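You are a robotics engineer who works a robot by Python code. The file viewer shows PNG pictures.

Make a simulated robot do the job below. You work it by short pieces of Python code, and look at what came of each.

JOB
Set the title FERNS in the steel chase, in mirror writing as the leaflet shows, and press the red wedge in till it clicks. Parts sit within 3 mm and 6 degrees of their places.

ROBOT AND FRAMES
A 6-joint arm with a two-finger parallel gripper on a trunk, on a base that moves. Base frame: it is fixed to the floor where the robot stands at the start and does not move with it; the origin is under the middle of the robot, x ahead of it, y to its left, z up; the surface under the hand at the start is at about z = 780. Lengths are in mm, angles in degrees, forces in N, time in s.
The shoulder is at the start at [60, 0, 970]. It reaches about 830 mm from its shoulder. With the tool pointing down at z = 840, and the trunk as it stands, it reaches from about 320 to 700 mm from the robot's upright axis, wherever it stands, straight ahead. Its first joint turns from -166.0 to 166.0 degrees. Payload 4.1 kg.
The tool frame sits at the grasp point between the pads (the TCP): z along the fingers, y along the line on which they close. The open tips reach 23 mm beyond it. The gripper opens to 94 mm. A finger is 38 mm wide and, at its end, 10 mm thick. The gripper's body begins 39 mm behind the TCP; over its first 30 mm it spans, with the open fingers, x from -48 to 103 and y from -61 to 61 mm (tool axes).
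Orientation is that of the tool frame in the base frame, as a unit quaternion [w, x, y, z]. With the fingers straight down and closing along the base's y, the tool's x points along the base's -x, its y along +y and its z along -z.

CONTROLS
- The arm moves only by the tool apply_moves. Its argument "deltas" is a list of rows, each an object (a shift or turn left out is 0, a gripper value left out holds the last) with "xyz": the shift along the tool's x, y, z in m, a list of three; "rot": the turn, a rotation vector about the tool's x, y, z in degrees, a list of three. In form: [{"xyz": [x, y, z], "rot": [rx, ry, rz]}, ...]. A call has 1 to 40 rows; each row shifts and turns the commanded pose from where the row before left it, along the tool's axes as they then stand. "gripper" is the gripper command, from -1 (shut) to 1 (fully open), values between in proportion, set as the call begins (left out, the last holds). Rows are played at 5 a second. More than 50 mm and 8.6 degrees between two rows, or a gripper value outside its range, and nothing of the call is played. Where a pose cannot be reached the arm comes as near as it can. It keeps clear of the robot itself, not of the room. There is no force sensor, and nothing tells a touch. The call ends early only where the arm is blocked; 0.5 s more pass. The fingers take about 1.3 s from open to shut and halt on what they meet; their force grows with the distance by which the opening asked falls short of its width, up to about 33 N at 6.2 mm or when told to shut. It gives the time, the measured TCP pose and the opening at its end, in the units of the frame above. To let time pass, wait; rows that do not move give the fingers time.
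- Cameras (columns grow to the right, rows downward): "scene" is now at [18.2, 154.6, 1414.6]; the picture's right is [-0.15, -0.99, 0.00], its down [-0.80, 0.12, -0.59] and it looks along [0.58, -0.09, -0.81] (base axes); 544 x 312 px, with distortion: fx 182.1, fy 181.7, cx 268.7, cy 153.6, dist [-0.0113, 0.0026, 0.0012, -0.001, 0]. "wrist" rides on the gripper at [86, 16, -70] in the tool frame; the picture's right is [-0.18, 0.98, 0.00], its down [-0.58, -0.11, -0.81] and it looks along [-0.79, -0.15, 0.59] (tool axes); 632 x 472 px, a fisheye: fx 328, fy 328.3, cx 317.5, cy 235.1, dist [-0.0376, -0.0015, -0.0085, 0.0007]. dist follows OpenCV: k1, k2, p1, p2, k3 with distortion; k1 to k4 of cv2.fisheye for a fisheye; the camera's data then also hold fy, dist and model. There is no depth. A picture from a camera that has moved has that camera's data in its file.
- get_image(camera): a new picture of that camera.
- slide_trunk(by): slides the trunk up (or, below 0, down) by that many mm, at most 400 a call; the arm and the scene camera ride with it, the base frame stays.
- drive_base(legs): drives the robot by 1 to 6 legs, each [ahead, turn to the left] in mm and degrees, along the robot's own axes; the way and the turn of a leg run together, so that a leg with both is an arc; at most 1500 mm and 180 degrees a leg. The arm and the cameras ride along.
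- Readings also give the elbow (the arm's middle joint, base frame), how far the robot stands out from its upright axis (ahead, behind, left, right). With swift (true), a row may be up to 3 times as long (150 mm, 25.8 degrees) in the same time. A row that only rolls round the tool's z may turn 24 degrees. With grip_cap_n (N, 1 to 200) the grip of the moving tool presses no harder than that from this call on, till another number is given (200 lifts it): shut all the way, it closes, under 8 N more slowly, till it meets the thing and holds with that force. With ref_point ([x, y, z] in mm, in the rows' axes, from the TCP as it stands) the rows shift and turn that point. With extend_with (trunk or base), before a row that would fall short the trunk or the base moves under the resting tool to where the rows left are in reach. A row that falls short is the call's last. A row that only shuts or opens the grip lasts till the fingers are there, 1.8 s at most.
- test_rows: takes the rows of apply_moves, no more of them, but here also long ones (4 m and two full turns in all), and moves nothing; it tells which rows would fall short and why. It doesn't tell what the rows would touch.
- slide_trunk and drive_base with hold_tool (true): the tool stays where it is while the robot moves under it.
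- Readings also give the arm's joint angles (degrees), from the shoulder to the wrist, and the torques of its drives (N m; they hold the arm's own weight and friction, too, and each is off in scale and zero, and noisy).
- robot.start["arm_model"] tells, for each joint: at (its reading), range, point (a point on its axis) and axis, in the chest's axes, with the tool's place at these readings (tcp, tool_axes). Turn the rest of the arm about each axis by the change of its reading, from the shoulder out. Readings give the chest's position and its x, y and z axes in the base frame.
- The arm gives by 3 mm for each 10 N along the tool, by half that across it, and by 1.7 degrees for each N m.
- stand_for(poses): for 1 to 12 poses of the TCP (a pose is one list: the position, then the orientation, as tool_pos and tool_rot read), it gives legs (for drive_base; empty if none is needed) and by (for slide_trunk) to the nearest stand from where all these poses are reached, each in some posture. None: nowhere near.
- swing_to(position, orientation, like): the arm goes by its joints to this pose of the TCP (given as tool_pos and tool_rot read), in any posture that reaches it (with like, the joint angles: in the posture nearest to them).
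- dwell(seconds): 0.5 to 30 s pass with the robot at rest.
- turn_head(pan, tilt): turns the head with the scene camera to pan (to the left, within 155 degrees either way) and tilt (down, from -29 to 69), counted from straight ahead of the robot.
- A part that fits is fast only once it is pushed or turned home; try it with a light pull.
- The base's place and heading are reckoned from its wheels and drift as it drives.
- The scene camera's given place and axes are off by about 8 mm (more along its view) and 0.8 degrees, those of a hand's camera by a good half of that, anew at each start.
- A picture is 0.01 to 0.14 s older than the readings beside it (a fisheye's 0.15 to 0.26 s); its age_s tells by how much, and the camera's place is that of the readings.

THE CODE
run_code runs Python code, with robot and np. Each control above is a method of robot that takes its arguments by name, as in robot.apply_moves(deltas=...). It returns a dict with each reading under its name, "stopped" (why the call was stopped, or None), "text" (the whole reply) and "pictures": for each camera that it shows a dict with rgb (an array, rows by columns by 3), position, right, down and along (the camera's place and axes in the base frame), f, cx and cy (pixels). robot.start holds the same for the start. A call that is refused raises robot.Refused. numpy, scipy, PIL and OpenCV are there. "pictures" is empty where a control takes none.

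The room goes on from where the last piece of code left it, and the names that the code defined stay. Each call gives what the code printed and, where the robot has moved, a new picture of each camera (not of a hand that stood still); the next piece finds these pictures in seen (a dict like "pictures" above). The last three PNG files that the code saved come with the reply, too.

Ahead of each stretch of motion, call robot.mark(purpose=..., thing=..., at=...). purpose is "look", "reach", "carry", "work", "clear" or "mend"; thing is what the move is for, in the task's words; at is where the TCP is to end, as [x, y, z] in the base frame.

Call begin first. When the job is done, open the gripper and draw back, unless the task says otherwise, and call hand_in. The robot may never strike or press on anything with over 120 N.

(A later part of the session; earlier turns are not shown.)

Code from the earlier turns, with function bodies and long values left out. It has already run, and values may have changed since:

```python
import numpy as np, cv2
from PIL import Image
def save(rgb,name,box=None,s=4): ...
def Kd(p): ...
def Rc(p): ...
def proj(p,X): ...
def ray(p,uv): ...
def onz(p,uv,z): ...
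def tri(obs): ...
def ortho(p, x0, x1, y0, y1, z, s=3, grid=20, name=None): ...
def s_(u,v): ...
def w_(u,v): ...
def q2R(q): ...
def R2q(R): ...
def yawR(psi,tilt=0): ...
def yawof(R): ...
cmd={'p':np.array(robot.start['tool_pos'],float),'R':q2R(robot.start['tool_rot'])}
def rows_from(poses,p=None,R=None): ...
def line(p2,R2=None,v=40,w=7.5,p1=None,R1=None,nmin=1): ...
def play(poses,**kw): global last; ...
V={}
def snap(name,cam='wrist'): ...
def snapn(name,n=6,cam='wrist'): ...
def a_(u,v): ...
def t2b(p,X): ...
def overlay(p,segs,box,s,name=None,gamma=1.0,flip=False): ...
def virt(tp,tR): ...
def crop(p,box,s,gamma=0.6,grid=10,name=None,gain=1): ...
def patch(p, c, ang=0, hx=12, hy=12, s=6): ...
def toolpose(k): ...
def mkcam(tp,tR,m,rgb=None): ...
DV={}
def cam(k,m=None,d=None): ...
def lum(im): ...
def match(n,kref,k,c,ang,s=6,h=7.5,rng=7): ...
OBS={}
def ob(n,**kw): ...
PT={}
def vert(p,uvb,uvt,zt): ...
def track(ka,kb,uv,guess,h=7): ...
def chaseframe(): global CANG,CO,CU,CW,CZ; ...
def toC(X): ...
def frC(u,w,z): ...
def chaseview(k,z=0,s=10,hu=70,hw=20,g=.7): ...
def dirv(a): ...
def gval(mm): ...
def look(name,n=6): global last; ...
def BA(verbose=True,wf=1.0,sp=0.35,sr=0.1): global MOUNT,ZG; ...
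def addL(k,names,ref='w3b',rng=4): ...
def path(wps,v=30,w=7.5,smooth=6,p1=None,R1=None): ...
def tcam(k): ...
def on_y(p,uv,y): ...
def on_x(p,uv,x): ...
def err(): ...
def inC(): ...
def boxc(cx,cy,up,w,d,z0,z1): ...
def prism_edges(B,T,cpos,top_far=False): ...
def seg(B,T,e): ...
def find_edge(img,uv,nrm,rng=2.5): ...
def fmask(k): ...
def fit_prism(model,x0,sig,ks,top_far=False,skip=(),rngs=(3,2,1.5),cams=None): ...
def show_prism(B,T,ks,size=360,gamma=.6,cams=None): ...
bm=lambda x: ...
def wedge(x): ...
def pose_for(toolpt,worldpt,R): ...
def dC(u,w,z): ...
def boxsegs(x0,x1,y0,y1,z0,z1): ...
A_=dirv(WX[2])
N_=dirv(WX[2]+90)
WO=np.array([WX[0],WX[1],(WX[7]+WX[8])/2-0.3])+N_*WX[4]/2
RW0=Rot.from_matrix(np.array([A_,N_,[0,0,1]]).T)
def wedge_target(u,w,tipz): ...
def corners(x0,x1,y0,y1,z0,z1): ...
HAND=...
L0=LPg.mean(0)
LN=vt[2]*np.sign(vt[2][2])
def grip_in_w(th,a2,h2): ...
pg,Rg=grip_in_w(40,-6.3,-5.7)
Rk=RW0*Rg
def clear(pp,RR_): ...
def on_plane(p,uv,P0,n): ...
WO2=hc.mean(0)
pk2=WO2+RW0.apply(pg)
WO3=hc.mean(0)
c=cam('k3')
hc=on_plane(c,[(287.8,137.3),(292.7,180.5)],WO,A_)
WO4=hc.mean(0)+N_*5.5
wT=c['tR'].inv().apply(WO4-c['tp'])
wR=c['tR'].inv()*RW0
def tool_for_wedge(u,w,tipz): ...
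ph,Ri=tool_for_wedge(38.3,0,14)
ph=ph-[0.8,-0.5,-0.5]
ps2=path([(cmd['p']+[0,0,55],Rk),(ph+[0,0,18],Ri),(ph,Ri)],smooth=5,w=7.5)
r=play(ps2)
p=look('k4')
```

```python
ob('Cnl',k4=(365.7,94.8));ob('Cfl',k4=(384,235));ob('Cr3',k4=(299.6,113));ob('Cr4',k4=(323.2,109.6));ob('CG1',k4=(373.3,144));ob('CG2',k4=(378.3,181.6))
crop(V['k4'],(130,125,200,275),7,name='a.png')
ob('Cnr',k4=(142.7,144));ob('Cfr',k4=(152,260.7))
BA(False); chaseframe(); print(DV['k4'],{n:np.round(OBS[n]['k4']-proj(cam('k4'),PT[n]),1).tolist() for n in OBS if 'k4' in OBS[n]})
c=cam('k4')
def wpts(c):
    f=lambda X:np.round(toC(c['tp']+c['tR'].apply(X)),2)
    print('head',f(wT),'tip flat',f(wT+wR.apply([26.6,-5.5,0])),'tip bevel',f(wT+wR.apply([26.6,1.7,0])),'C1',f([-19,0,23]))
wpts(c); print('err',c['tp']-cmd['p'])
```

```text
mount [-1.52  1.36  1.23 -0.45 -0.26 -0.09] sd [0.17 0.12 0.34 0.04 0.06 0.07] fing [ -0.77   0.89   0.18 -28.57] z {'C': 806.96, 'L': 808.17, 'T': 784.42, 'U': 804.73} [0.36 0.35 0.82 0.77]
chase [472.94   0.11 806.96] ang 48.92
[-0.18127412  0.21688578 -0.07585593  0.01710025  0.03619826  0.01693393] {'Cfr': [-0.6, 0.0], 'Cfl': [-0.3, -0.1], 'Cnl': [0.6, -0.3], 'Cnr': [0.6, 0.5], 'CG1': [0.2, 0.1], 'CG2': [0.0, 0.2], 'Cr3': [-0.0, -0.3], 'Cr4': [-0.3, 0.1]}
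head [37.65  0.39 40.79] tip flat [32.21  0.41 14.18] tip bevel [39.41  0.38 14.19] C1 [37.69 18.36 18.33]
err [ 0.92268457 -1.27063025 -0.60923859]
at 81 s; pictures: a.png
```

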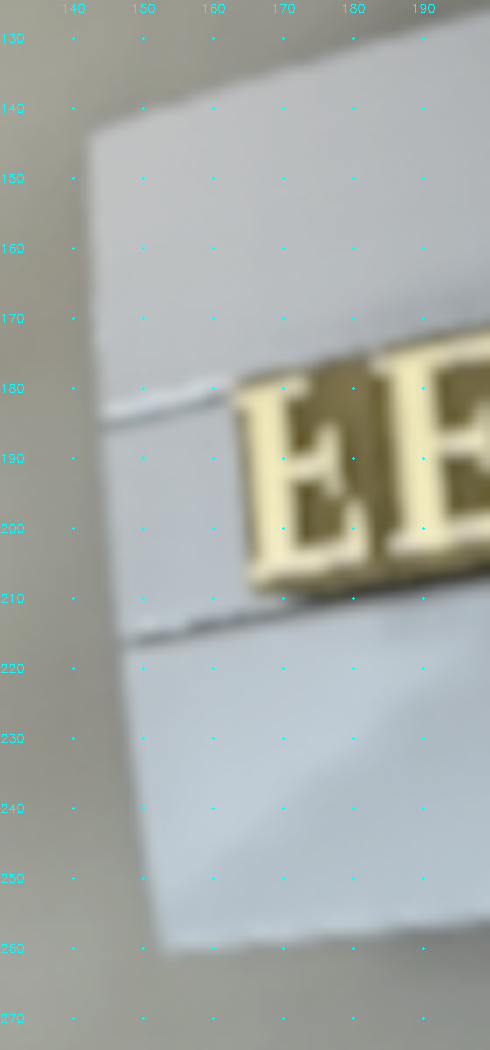

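```python
p0=cmd['p'].copy(); R_=cmd['R']
ps=[(p0+dC(*d),R_) for d in[(0.5,-0.3,-2.2),(0.6,-0.4,-6.5),(0.6,-0.4,-11),(0.5,-0.4,-14.5),(0.4,-0.4,-16.9)]]
robot.mark(purpose='carry',thing='red wedge',at=ps[-1][0].tolist())
r=play(ps)
p=look('k5'); print(p['tq'],V['k4']['tq']); wpts(cam('k5'))
crop(p,(230,60,410,270),6,name='a.png')
Image.fromarray(chaseview('k5',hw=40)).save('b.png')
```

```text
t 82.2 stopped None pos [515.8, 13.6, 837.7] err [ 1.1 -1.1 -0.6] yaw -41.2 rot err [ 0.03  0.16 -0.04] open 10.5
rest [515.7, 13.6, 838.1] err [ 1.  -1.1 -0.2] open 10.5
[-0.04, -19.33, -0.18, -6.27, 0.47, 0.81, -0.04] [0.07, -18.63, -0.17, -6.66, 0.43, 0.76, -0.02]
head [38.43  0.3  24.51] tip flat [32.97  0.32 -2.1 ] tip bevel [40.17  0.31 -2.09] C1 [38.43 18.28  2.07]
at 83 s; pictures: scene, wrist, a.png, b.png
```

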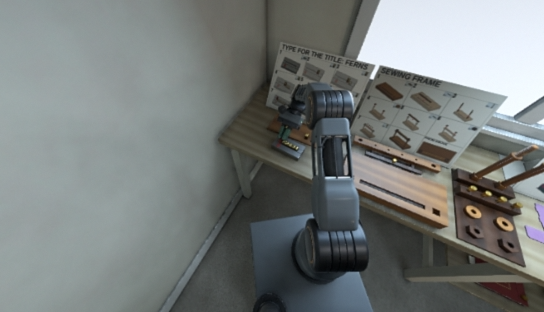

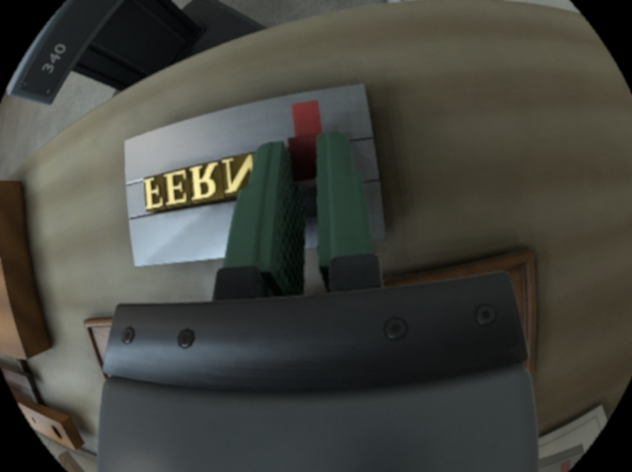

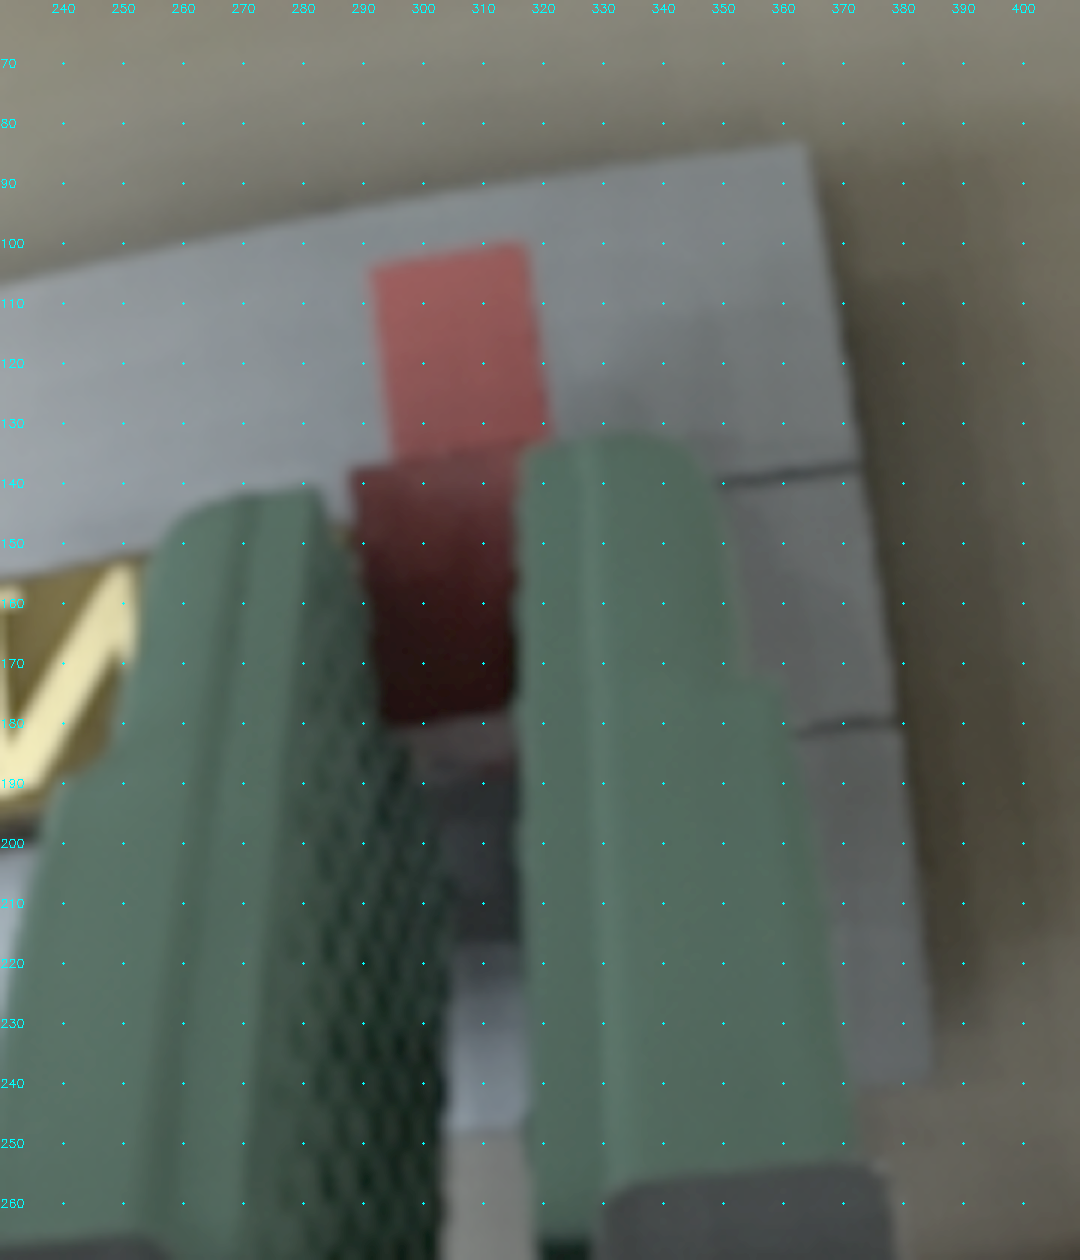

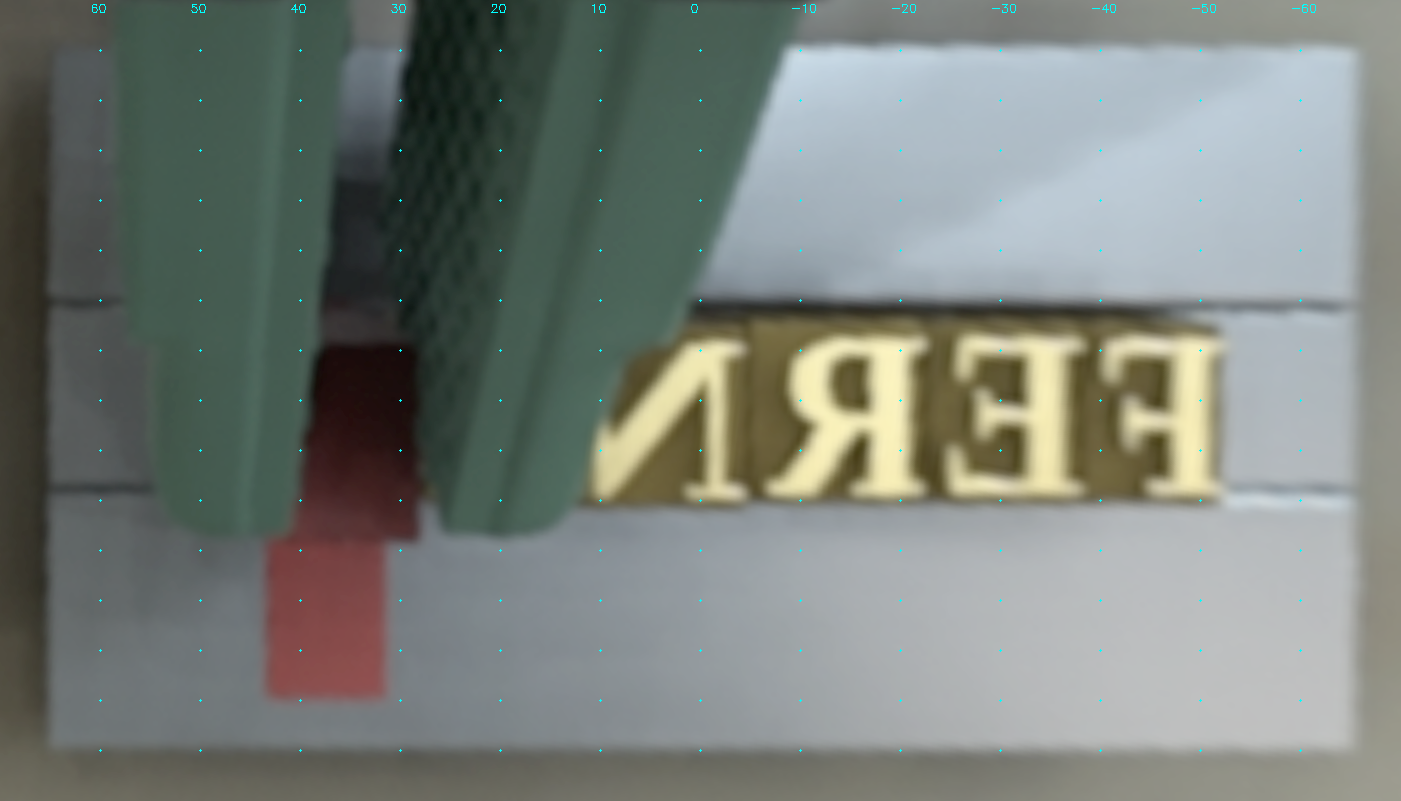

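```python
robot.mark(purpose='clear',thing='red wedge',at=cmd['p'].tolist())
r=play([(cmd['p'],cmd['R'])],gripper=gval(25))
p=look('k6')
crop(p,(230,60,410,270),6,name='a.png')
Image.fromarray(chaseview('k6',hw=40)).save('b.png')
```

```text
t 83.7 stopped None pos [515.7, 13.6, 838.0] err [ 1.  -1.1 -0.3] yaw -41.2 rot err [ 0.03  0.16 -0.04] open 25.4
rest [515.7, 13.6, 838.0] err [ 1.  -1.1 -0.3] open 25.4
at 84 s; pictures: scene, wrist, a.png, b.png
```

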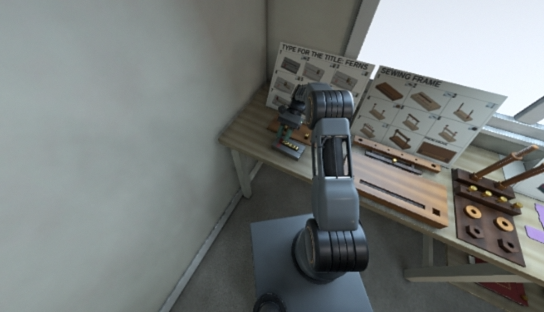

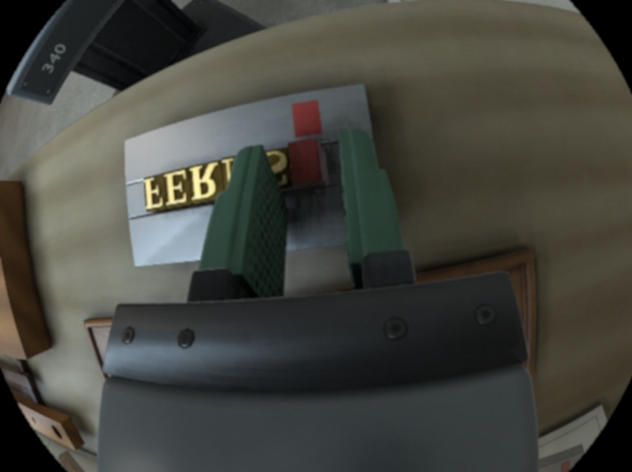

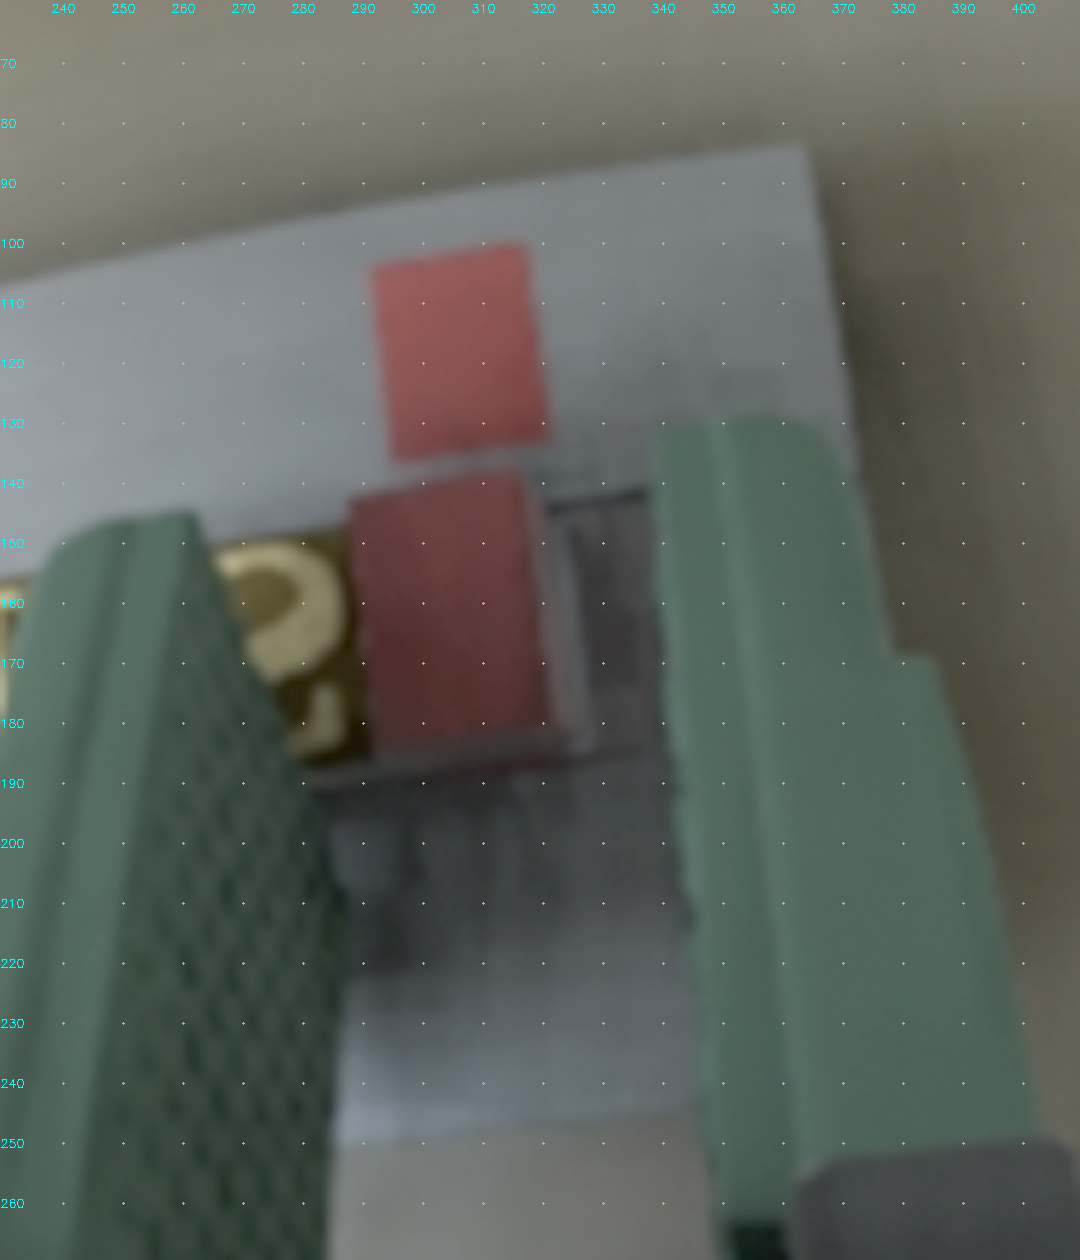

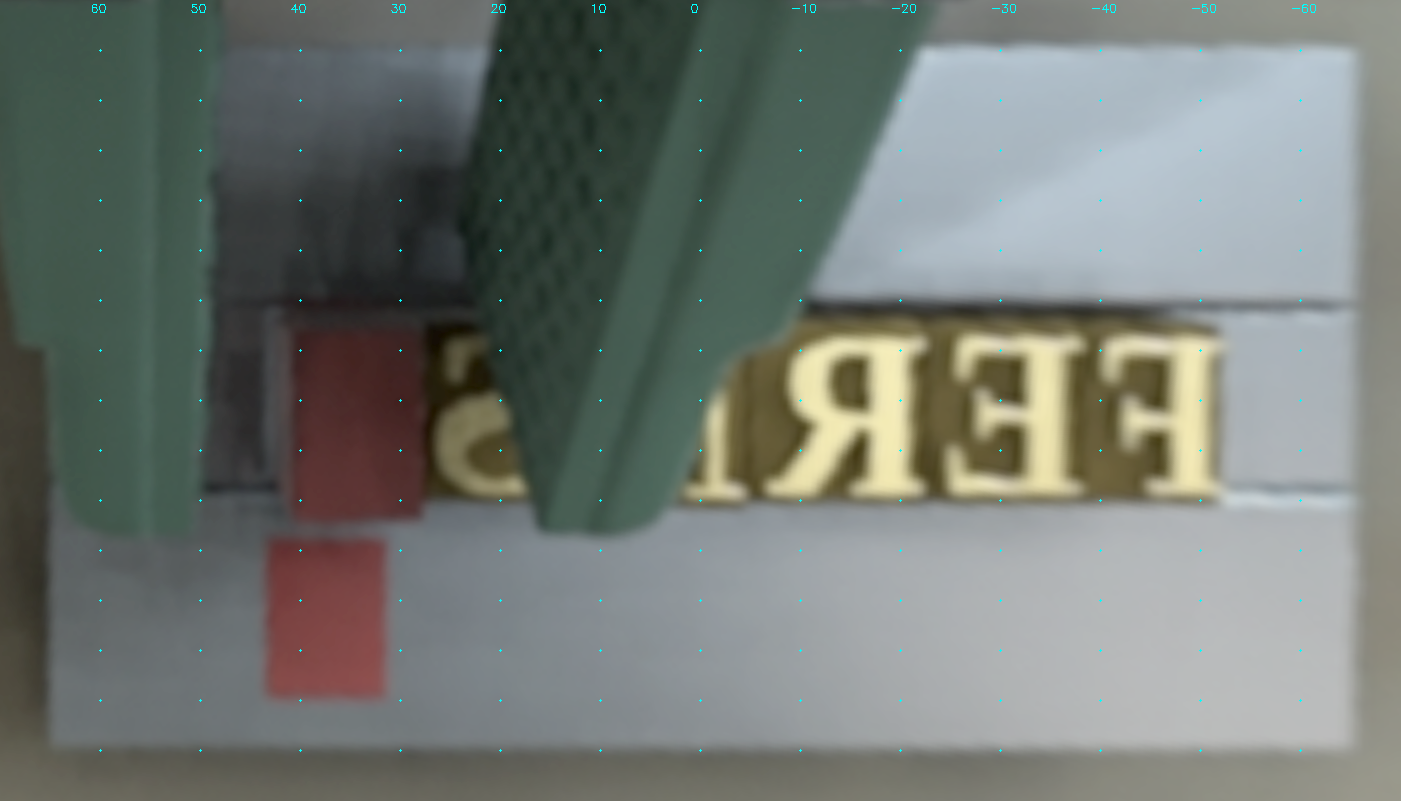

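```python
ob('Cnl',k6=(363.8,83.3));ob('Cr3',k6=(290.8,103.5));ob('Cr4',k6=(317.2,99.6));ob('Cr1',k6=(294.8,136.8));ob('Cr2',k6=(321.7,132.8));ob('CG1',k6=(373.3,137.2));ob('CG2',k6=(379.3,179.3));ob('Cnr',k6=(124.3,140.3));ob('Cfr',k6=(134.8,266.3))
BA(False); chaseframe(); c=cam('k6'); print(DV['k6'])
for z in(15.6,17,18.5,20): 
    q=toC(onz(c,[(287.3,142.5),(316.5,137.8),(322,179.3),(292.7,183.7)],CZ+z)); print(z,np.round(q[:,:2],1).tolist(),round((q[2,1]+q[3,1]-q[0,1]-q[1,1])/2,2))
RP=yawR(CANG)
hv=pose_for([19,0,23],frC(33.2,0,27),RP)-[0.8,-0.5,0]
ps=path([(cmd['p']+[0,0,32],cmd['R']),(hv+[0,0,14],RP),(hv,RP)],smooth=5)
print(len(ps),robot.test_rows(deltas=rows_from(ps))['text'],[round((a+b.apply(HAND['fing']))[:,2].min()-CZ) for a,b in ps])
robot.mark(purpose='reach',thing='red wedge',at=(hv-[0,0,19]).tolist())
r=play(ps)
p=look('p1')
crop(p,(200,0,420,200),6,name='a.png')
Image.fromarray(chaseview('p1',hw=40)).save('b.png')
```

```text
mount [-1.56  1.36  1.27 -0.46 -0.26 -0.08] sd [0.16 0.12 0.3  0.04 0.06 0.06] fing [ -0.78   0.89   0.2  -28.53] z {'C': 806.95, 'L': 808.15, 'T': 784.4, 'U': 804.7} [0.32 0.31 0.81 0.75]
chase [473.04   0.11 806.94] ang 48.89
[-0.18807026  0.12690854 -0.35084261 -0.00944532  0.00714428 -0.02540676]
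15.6 [[31.0, -8.4], [42.6, -8.4], [42.6, 8.0], [31.2, 8.1]] 16.47
17 [[31.3, -8.1], [42.7, -8.0], [42.8, 8.2], [31.5, 8.3]] 16.29
18.5 [[31.6, -7.7], [42.9, -7.7], [42.9, 8.4], [31.8, 8.4]] 16.09
20 [[31.9, -7.3], [43.0, -7.3], [43.1, 8.5], [32.1, 8.6]] 15.89
17 every row is in reach [13, 33, 33, 32, 31, 30, 30, 31, 31, 32, 33, 34, 36, 38, 40, 34, 27]
t 88.1 stopped None pos [508.2, 38.9, 857.6] err [ 1.6 -1.   0.7] yaw 48.9 rot err [ 0.15 -0.06  0.04] open 25.4
rest [508.4, 39.1, 857.6] err [ 1.8 -0.8  0.7] open 25.4
at 89 s; pictures: scene, wrist, a.png, b.png
```

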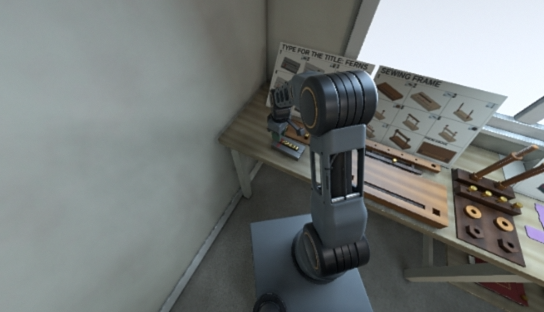

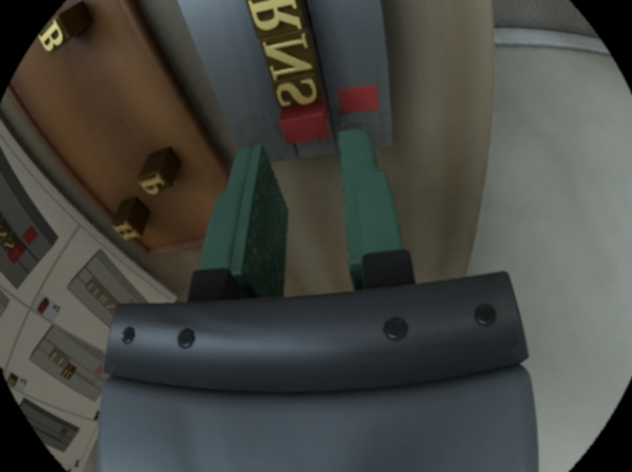

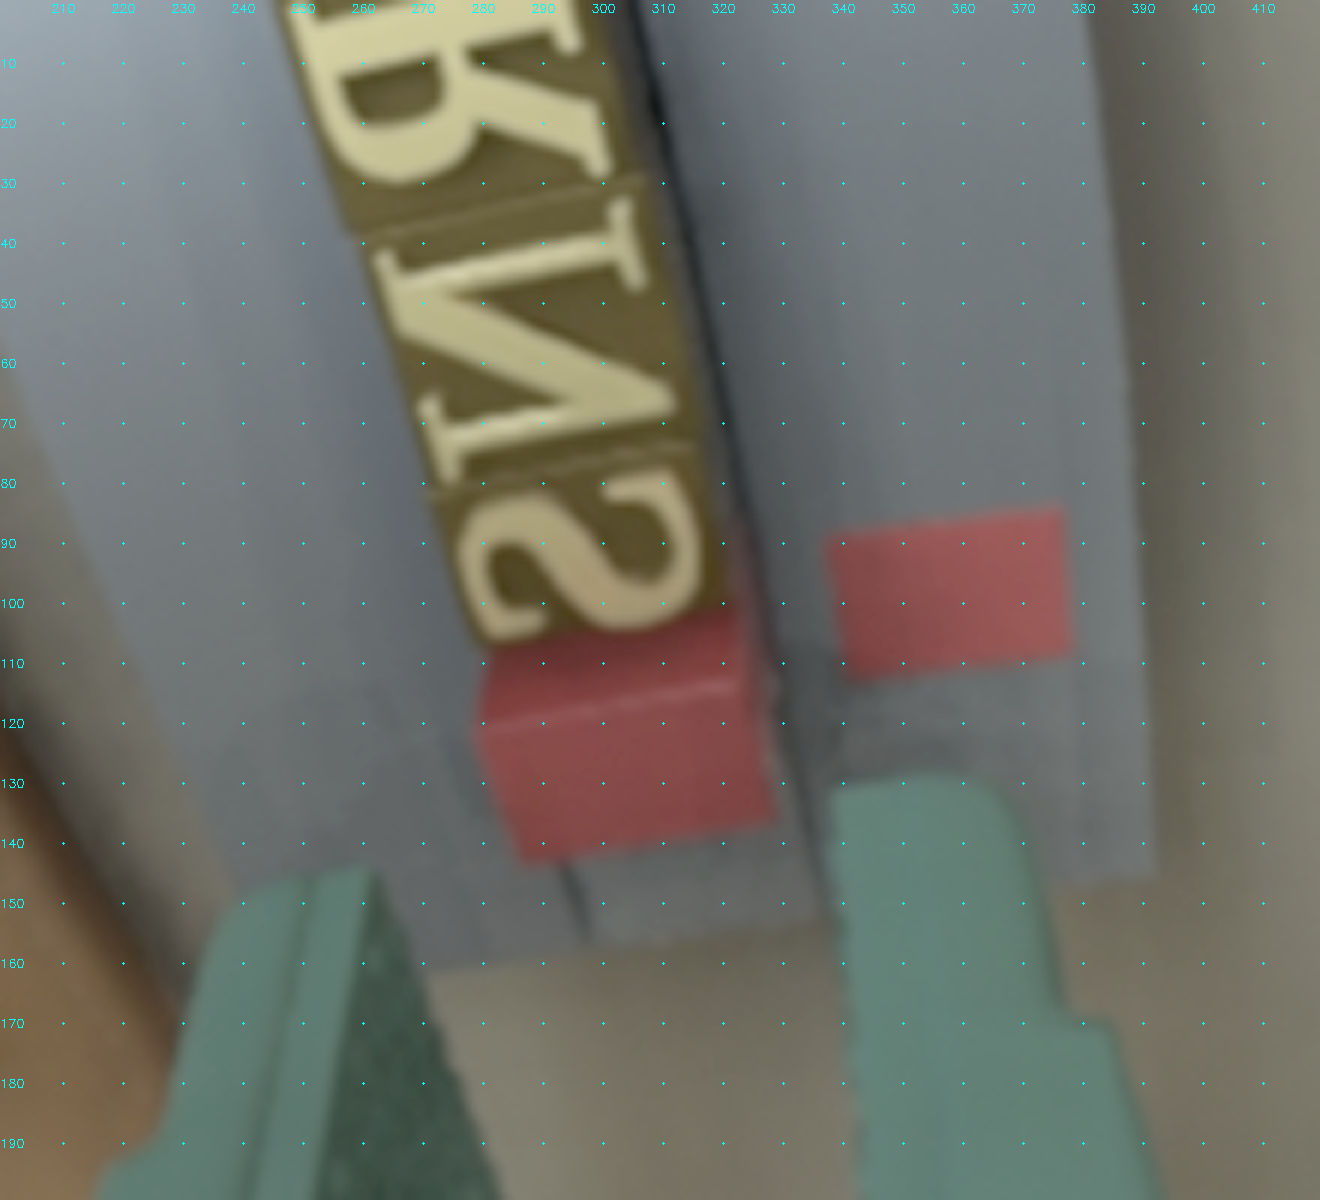

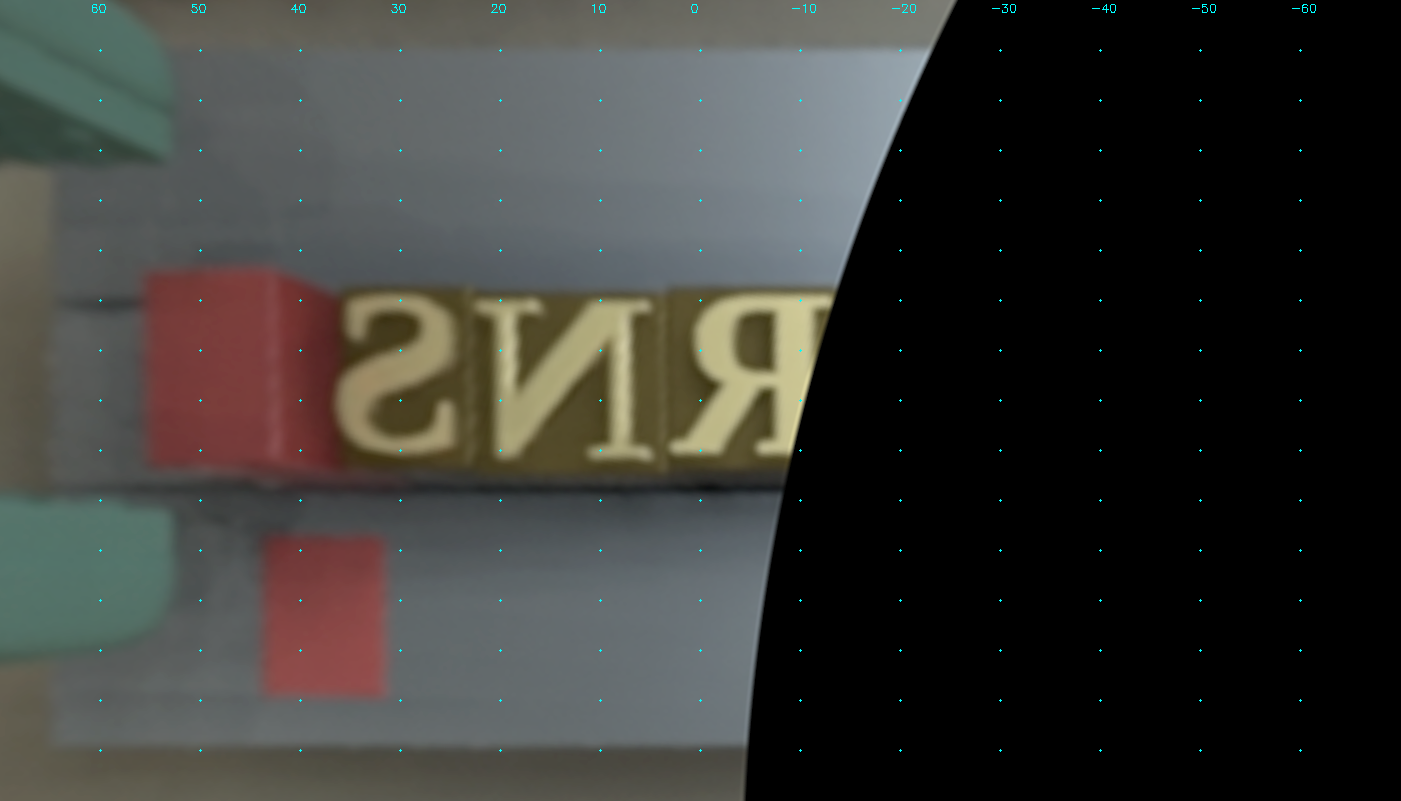

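```python
ob('Cr1',p1=(337.3,88.8));ob('Cr3',p1=(377,83.3));ob('Cr4',p1=(378.8,108.8));ob('Cr2',p1=(340.8,113.7));ob('Cnl',p1=(392.3,146));ob('CG2',p1=(297.7,157))
addL('p1','BPH'); BA(False); chaseframe(); c=cam('p1'); print(DV['p1'])
for a,b in[((287.3,142.5),(323.7,113)),((316.5,137.8),(329,136.7)),((322,179.3),(286.3,143.8)),((292.7,183.7),(278.3,121))]:
    X,e=tri([(cam('k6'),np.array(a)),(c,np.array(b))]); print(np.round(toC(X),2),e)
print('S shoulder',np.round(toC(onz(c,[(270.3,82),(315.3,73.5),(279.3,107.5),(321.5,100)],CZ+10)),1))
print('tcp',toC(c['tp']),'err',c['tp']-cmd['p'],yawof(c['tR']))
```

```text
B [50.2 36.5] 0.99 [0.  0.9]
P [149.4 184.7] 0.95 [-0.4  0.4]
H [124.6 231.1] 0.95 [-0.1  0. ]
mount [-1.58  1.38  1.25 -0.46 -0.25 -0.08] sd [0.16 0.12 0.29 0.04 0.06 0.06] fing [ -0.79   0.89   0.18 -28.55] z {'C': 806.97, 'L': 808.18, 'T': 784.44, 'U': 804.74} [0.31 0.31 0.81 0.75]
chase [473.06   0.07 806.97] ang 48.87
[-0.27585073  0.12019223  0.0313061  -0.00643016 -0.00211782 -0.02782487]
[31.36 -8.15 17.16] [array([ 0.1, -0.3]), array([-0.4, -0.1])]
[42.75 -8.24 16.73] [array([ 0.1, -0.3]), array([-0.3, -0.1])]
[42.77  8.25 17.06] [array([-0. ,  0.2]), array([0.2, 0. ])]
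[31.5   8.4  17.29] [array([-0.1,  0.2]), array([0.3, 0. ])]
S shoulder [[18.3  8.7 10. ]
 [18.3 -7.7 10. ]
 [30.   8.3 10. ]
 [29.9 -7.9 10. ]]
tcp [51.90090569  0.79205968 49.75221958] err [ 1.23680907 -1.30093074 -0.22108583] 48.90504859476152
at 89 s; pictures: none, as the robot has not moved
```

```python
tg=cmd['p']+dC(0.4,-0.7,-19.0)
robot.mark(purpose='reach',thing='red wedge',at=tg.tolist())
r=play(line(tg,RP,v=8))
r=play([(cmd['p'],cmd['R'])],gripper=-1,grip_cap_n=200)
p=look('p2'); print(p['tq'],toC(cam('p2')['tp']))
pg0=cmd['p'].copy()
robot.mark(purpose='work',thing='red wedge',at=(pg0-[0,0,1.5]).tolist())
r=play([(pg0-[0,0,d],RP) for d in(1.5,3.5,5.5,7.5,9)])
p=look('p3'); print(p['tq'],toC(cam('p3')['tp']))
a=crop(V['p2'],(240,60,400,200),5);b=crop(V['p3'],(240,60,400,200),5); Image.fromarray(np.hstack([a,b])).save('a.png')
```

```text
t 89.5 stopped None pos [507.3, 40.5, 837.7] err [ 1.  -0.2 -0.2] yaw 48.9 rot err [0.1  0.05 0.04] open 25.4
t 90.3 stopped None pos [507.3, 40.5, 837.8] err [ 1.  -0.2 -0.1] yaw 48.9 rot err [0.   0.   0.04] open 15.7
rest [507.3, 40.5, 837.8] err [ 1.  -0.2 -0.1] open 15.7
[-0.12, -14.94, 0.02, -6.57, 0.03, -0.03, -0.01] [52.49422932 -0.58536638 30.2766827 ]
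t 91.9 stopped None pos [508.3, 40.0, 837.2] err [ 2.  -0.7  8.3] yaw 48.8 rot err [-0.1  -0.05 -0.11] open 15.7
rest [508.3, 40.0, 837.2] err [ 2.  -0.7  8.3] open 15.7
[0.01, -8.42, -0.05, -3.27, 0.23, -0.67, -0.03] [53.20124346  0.41645131 29.61541443]
at 92 s; pictures: scene, wrist, a.png
```

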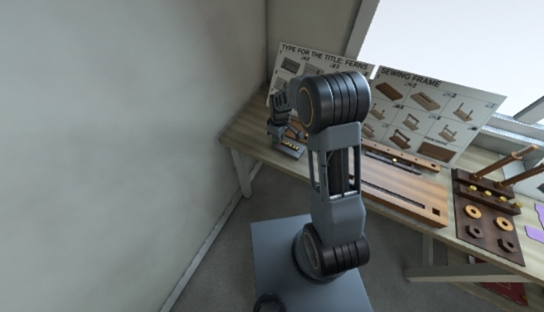

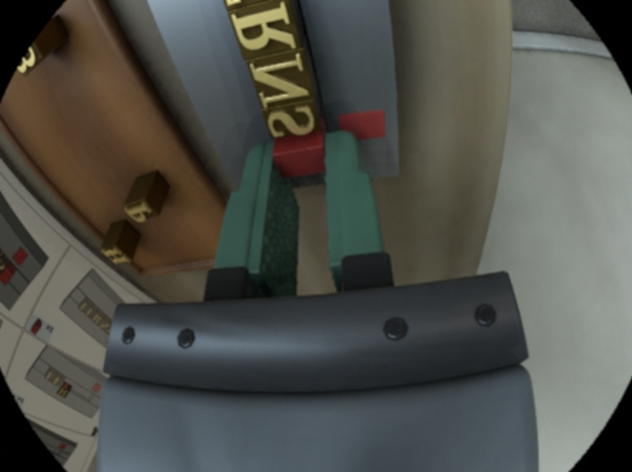

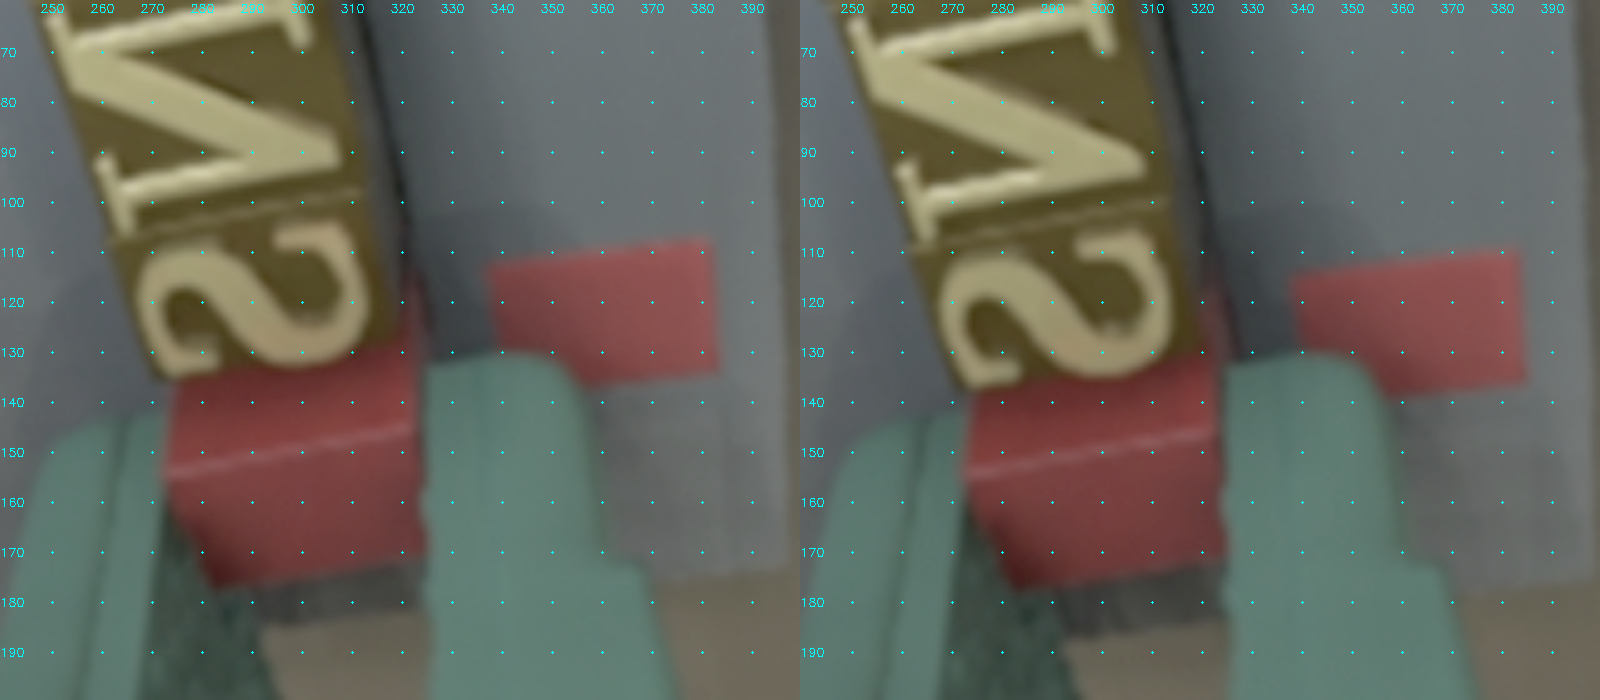

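```python
def shift(ka,kb,box):
    x0,y0,x1,y1=box; a=lum(V[ka]['rgb'])[y0:y1,x0:x1];b=lum(V[kb]['rgb'])[y0:y1,x0:x1]
    Wm=np.eye(2,3,dtype=np.float32); cc,Wm=cv2.findTransformECC(a,b,Wm,cv2.MOTION_TRANSLATION); return np.round(Wm[:,2],2)
BS=(272,100,316,130);BW=(280,142,318,160);BR=(335,100,392,126)
print('S',shift('p2','p3',BS),'wedge',shift('p2','p3',BW),'mark',shift('p2','p3',BR))
robot.mark(purpose='work',thing='red wedge',at=(pg0-[0,0,1.5]).tolist())
r=play([(pg0-[0,0,d],RP) for d in(11,13,15,16.5)])
p=look('p4'); print(p['tq'],toC(cam('p4')['tp']))
print('S',shift('p2','p4',BS),'wedge',shift('p2','p4',BW),'mark',shift('p2','p4',BR))
a=crop(V['p3'],(240,60,400,200),5);b=crop(V['p4'],(240,60,400,200),5); Image.fromarray(np.hstack([a,b])).save('a.png')
```

```text
S [0.71 2.04] wedge [1.81 0.24] mark [0.14 2.55]
t 93.5 stopped None pos [507.7, 39.9, 832.4] err [ 1.4 -0.8 11. ] yaw 49.0 rot err [-0.3   0.11  0.14] open 15.7
rest [507.7, 39.9, 832.4] err [ 1.4 -0.8 11. ] open 15.7
[0.48, -3.94, -0.28, -0.91, 0.24, -1.11, -0.02] [52.4810778   0.35854884 25.96840578]
Traceback (most recent call last):
  File "code60", line 10, in <module>
    print('S',shift('p2','p4',BS),'wedge',shift('p2','p4',BW),'mark',shift('p2','p4',BR))
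              ~~~~~^^^^^^^^^^^^^^
  File "code60", line 4, in shift
    Wm=np.eye(2,3,dtype=np.float32); cc,Wm=cv2.findTransformECC(a,b,Wm,cv2.MOTION_TRANSLATION); return np.round(Wm[:,2],2)
                                           ~~~~~~~~~~~~~~~~~~~~^^^^^^^^^^^^^^^^^^^^^^^^^^^^^^^
cv2.error: OpenCV(4.12.0) /io/opencv/modules/video/src/ecc.cpp:589: error: (-7:Iterations do not converge) The algorithm stopped before its convergence. The correlation is going to be minimized. Images may be uncorrelated or non-overlapped in function 'findTransformECC'
at 94 s; pictures: scene, wrist
```

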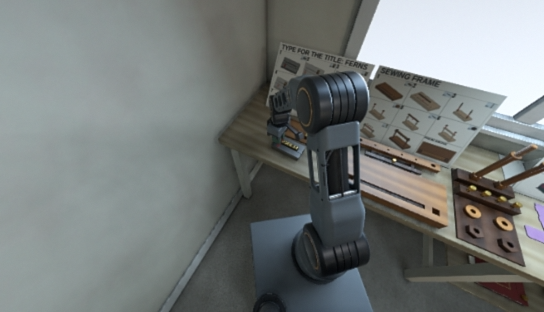

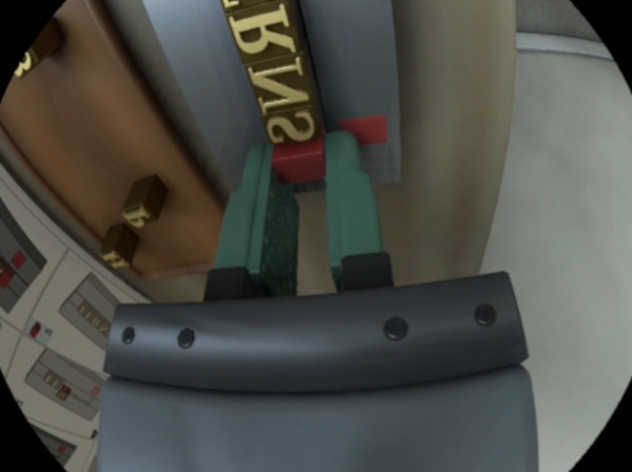

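```python
a=crop(V['p3'],(240,70,400,210),5);b=crop(V['p4'],(240,70,400,210),5); Image.fromarray(np.hstack([a,b])).save('a.png')
```

```text
at 94 s; pictures: a.png
```

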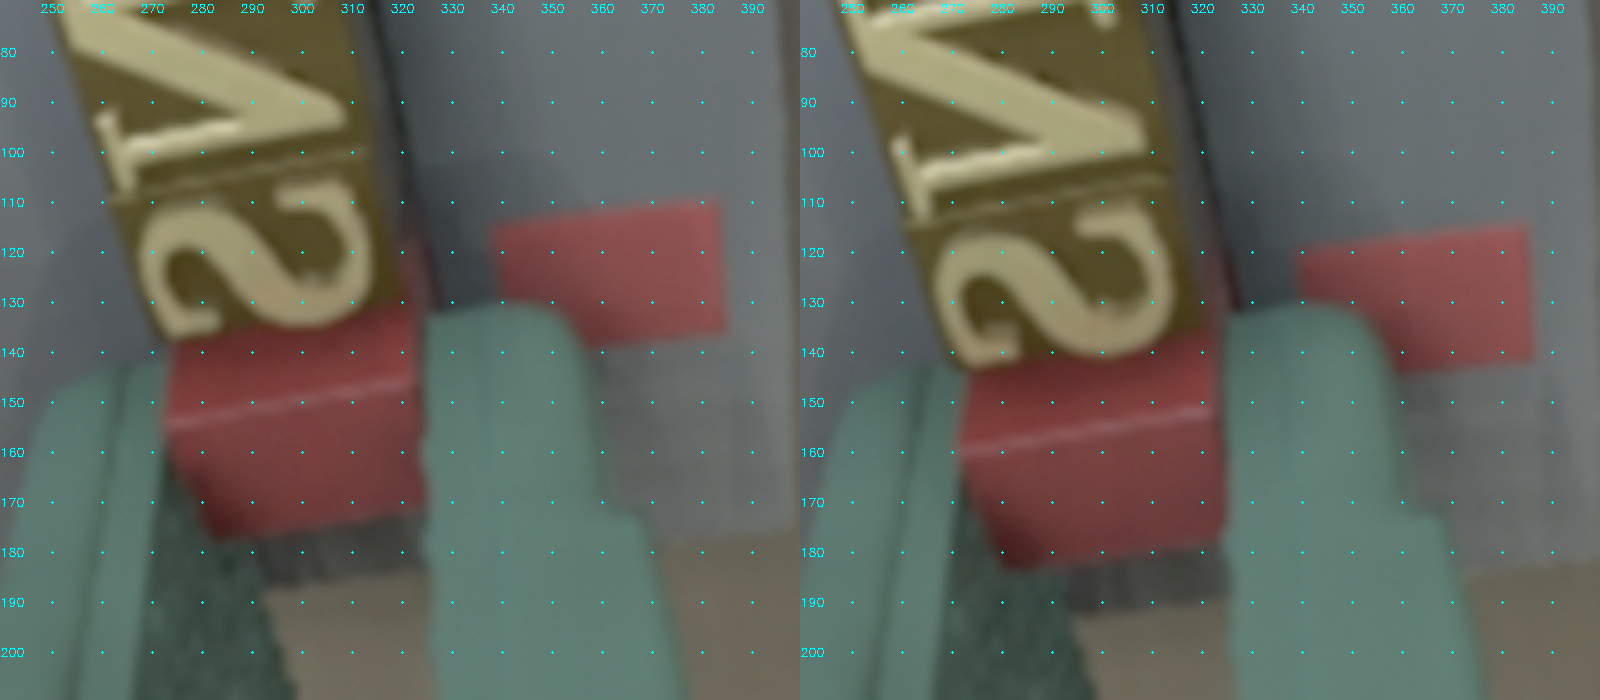

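```python
zc=cmd['p'].copy()
robot.mark(purpose='work',thing='red wedge',at=(zc+[0,0,12]).tolist())
r=play([(zc+[0,0,d],RP) for d in(4,8.5,12,14.2,15.7)])
p=look('p5'); print(p['tq'],toC(cam('p5')['tp']))
a=crop(V['p4'],(240,70,400,210),5);b=crop(V['p5'],(240,70,400,210),5); Image.fromarray(np.hstack([a,b])).save('a.png')
```

```text
t 95.5 stopped None pos [507.1, 39.5, 837.3] err [ 0.8 -1.2  0.2] yaw 48.9 rot err [0.   0.   0.04] open 15.7
rest [507.1, 39.5, 837.0] err [ 0.8 -1.2 -0.1] open 15.7
[-0.47, -14.14, 0.1, -6.09, 0.19, 0.18, -0.01] [51.75902378 -0.51408645 29.88538924]
at 96 s; pictures: scene, wrist, a.png
```

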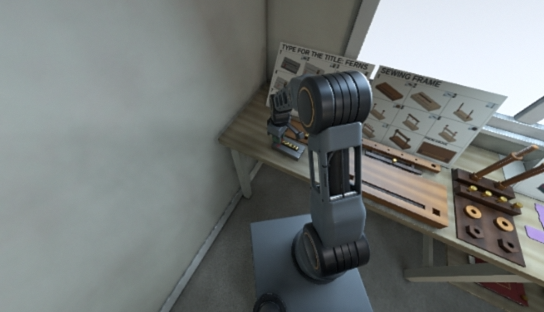

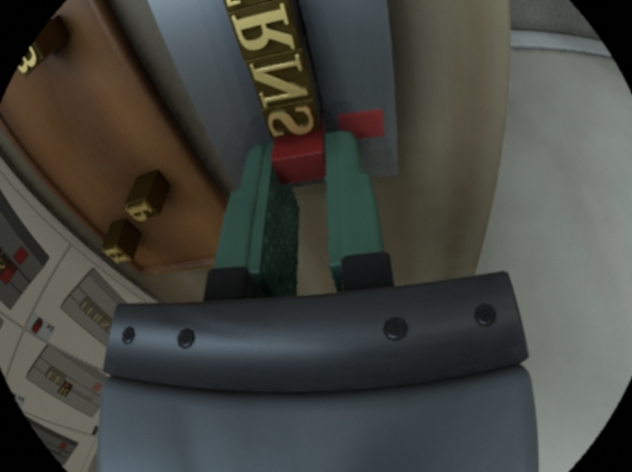

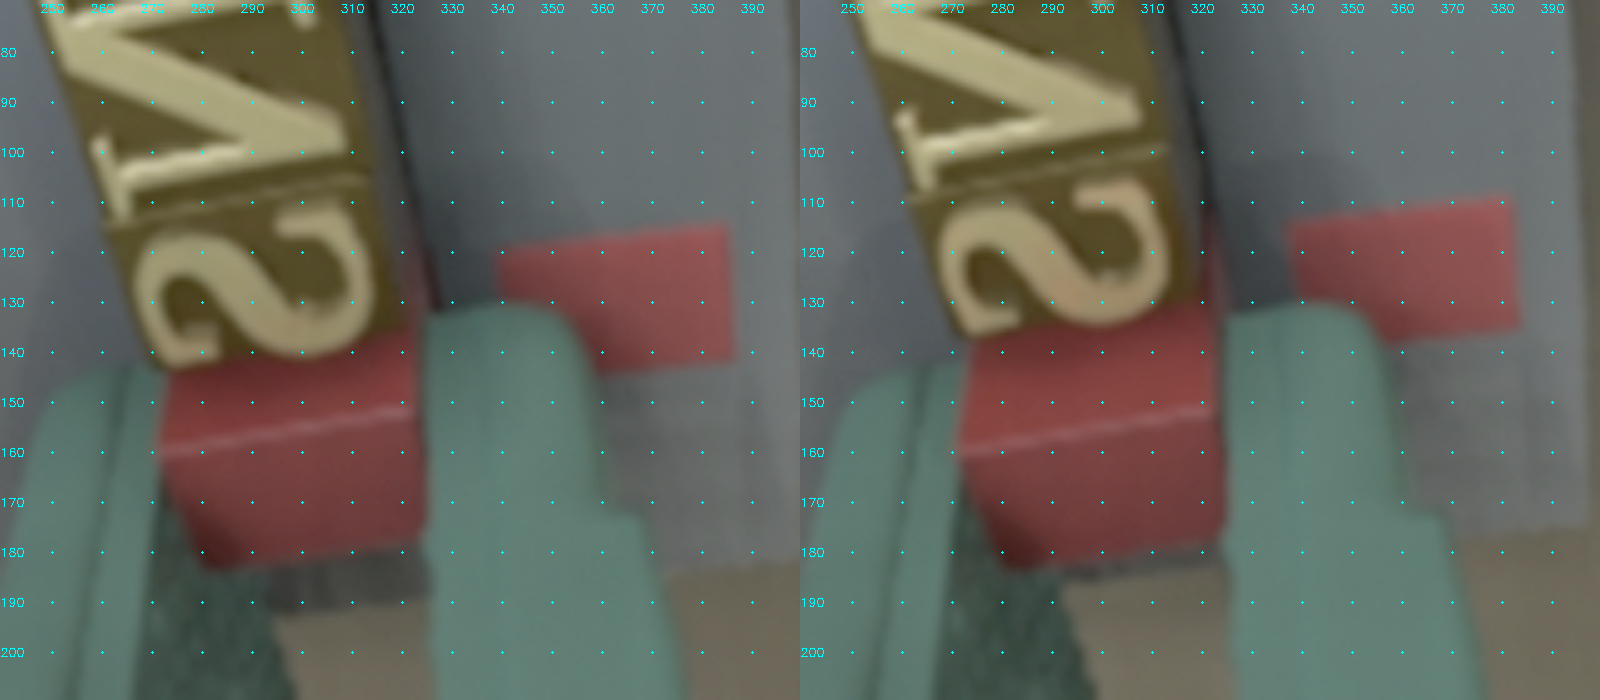

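```python
LX=np.cross([0,0,1],LN); LX/=np.linalg.norm(LX); LY=np.cross(LN,LX)
print(LX,LY)
def leafview(k,x0,x1,y0,y1,s=8,g=.6):
    X,Y=np.meshgrid(np.arange(x0,x1,1/s),np.arange(y1,y0,-1/s))
    uv=proj(cam(k),L0+X[...,None]*LX+Y[...,None]*LY).astype(np.float32)
    im=cv2.remap(V[k]['rgb'],uv[...,0],uv[...,1],cv2.INTER_CUBIC); return (255*(im/255.)**g).astype(np.uint8)
Image.fromarray(np.vstack([leafview(k,-110,60,-20,50,8) for k in('s1','w1')])).save('a.png')
Image.fromarray(np.vstack([leafview(k,-230,-100,-20,90,6) for k in('n1','p1')])).save('b.png')
def lk(ka,kb,uvs,g,h=6):
    return [track(ka,kb,u,np.array(g),h) for u in uvs]
# hand poses of p2..p5 from features fixed in the room
F0={'Cr1':(337.2,113),'Cr3':(382.3,106.8),'Cr4':(383.8,134),'Cnl':(397.5,173.3)}
for n,uv in F0.items(): ob(n,p2=uv)
for k,g in(('p3',(0.5,2.3)),('p4',(2,7.5)),('p5',(0.3,1.5))):
    for n,uv in F0.items(): ob(n,**{k:track('p2',k,uv,np.array(g),5)})
for k in('p2','p3','p4','p5'): addL(k,'BPH')
```

```text
[-0.57897597 -0.8153446   0.        ] [ 0.42937653 -0.30490015  0.85010099]
B [24.2 56.8] 0.31 [ 1.8 -0.7]
P [136.4 210.8] 0.95 [ 0.7 -1.2]
H [114.6 254.1] 0.94 [ 0.4 -1.2]
B [23.2 57.3] 0.3 [0.4 1.9]
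P [135.8 212.5] 0.94 [-0.4  1. ]
H [114.3 255.7] 0.93 [-0.1  0.6]
B [19.1 60.4] 0.3 [0.2 0.4]
P [133.9 217.3] 0.94 [-0.6 -0.5]
H [112.8 259.8] 0.9 [-0.2 -0.7]
B [24.4 57.8] 0.32 [ 1.6 -0.7]
P [136.6 211.5] 0.95 [ 0.3 -1.6]
H [115.  254.6] 0.93 [ 0.3 -1.5]
at 96 s; pictures: a.png, b.png
```

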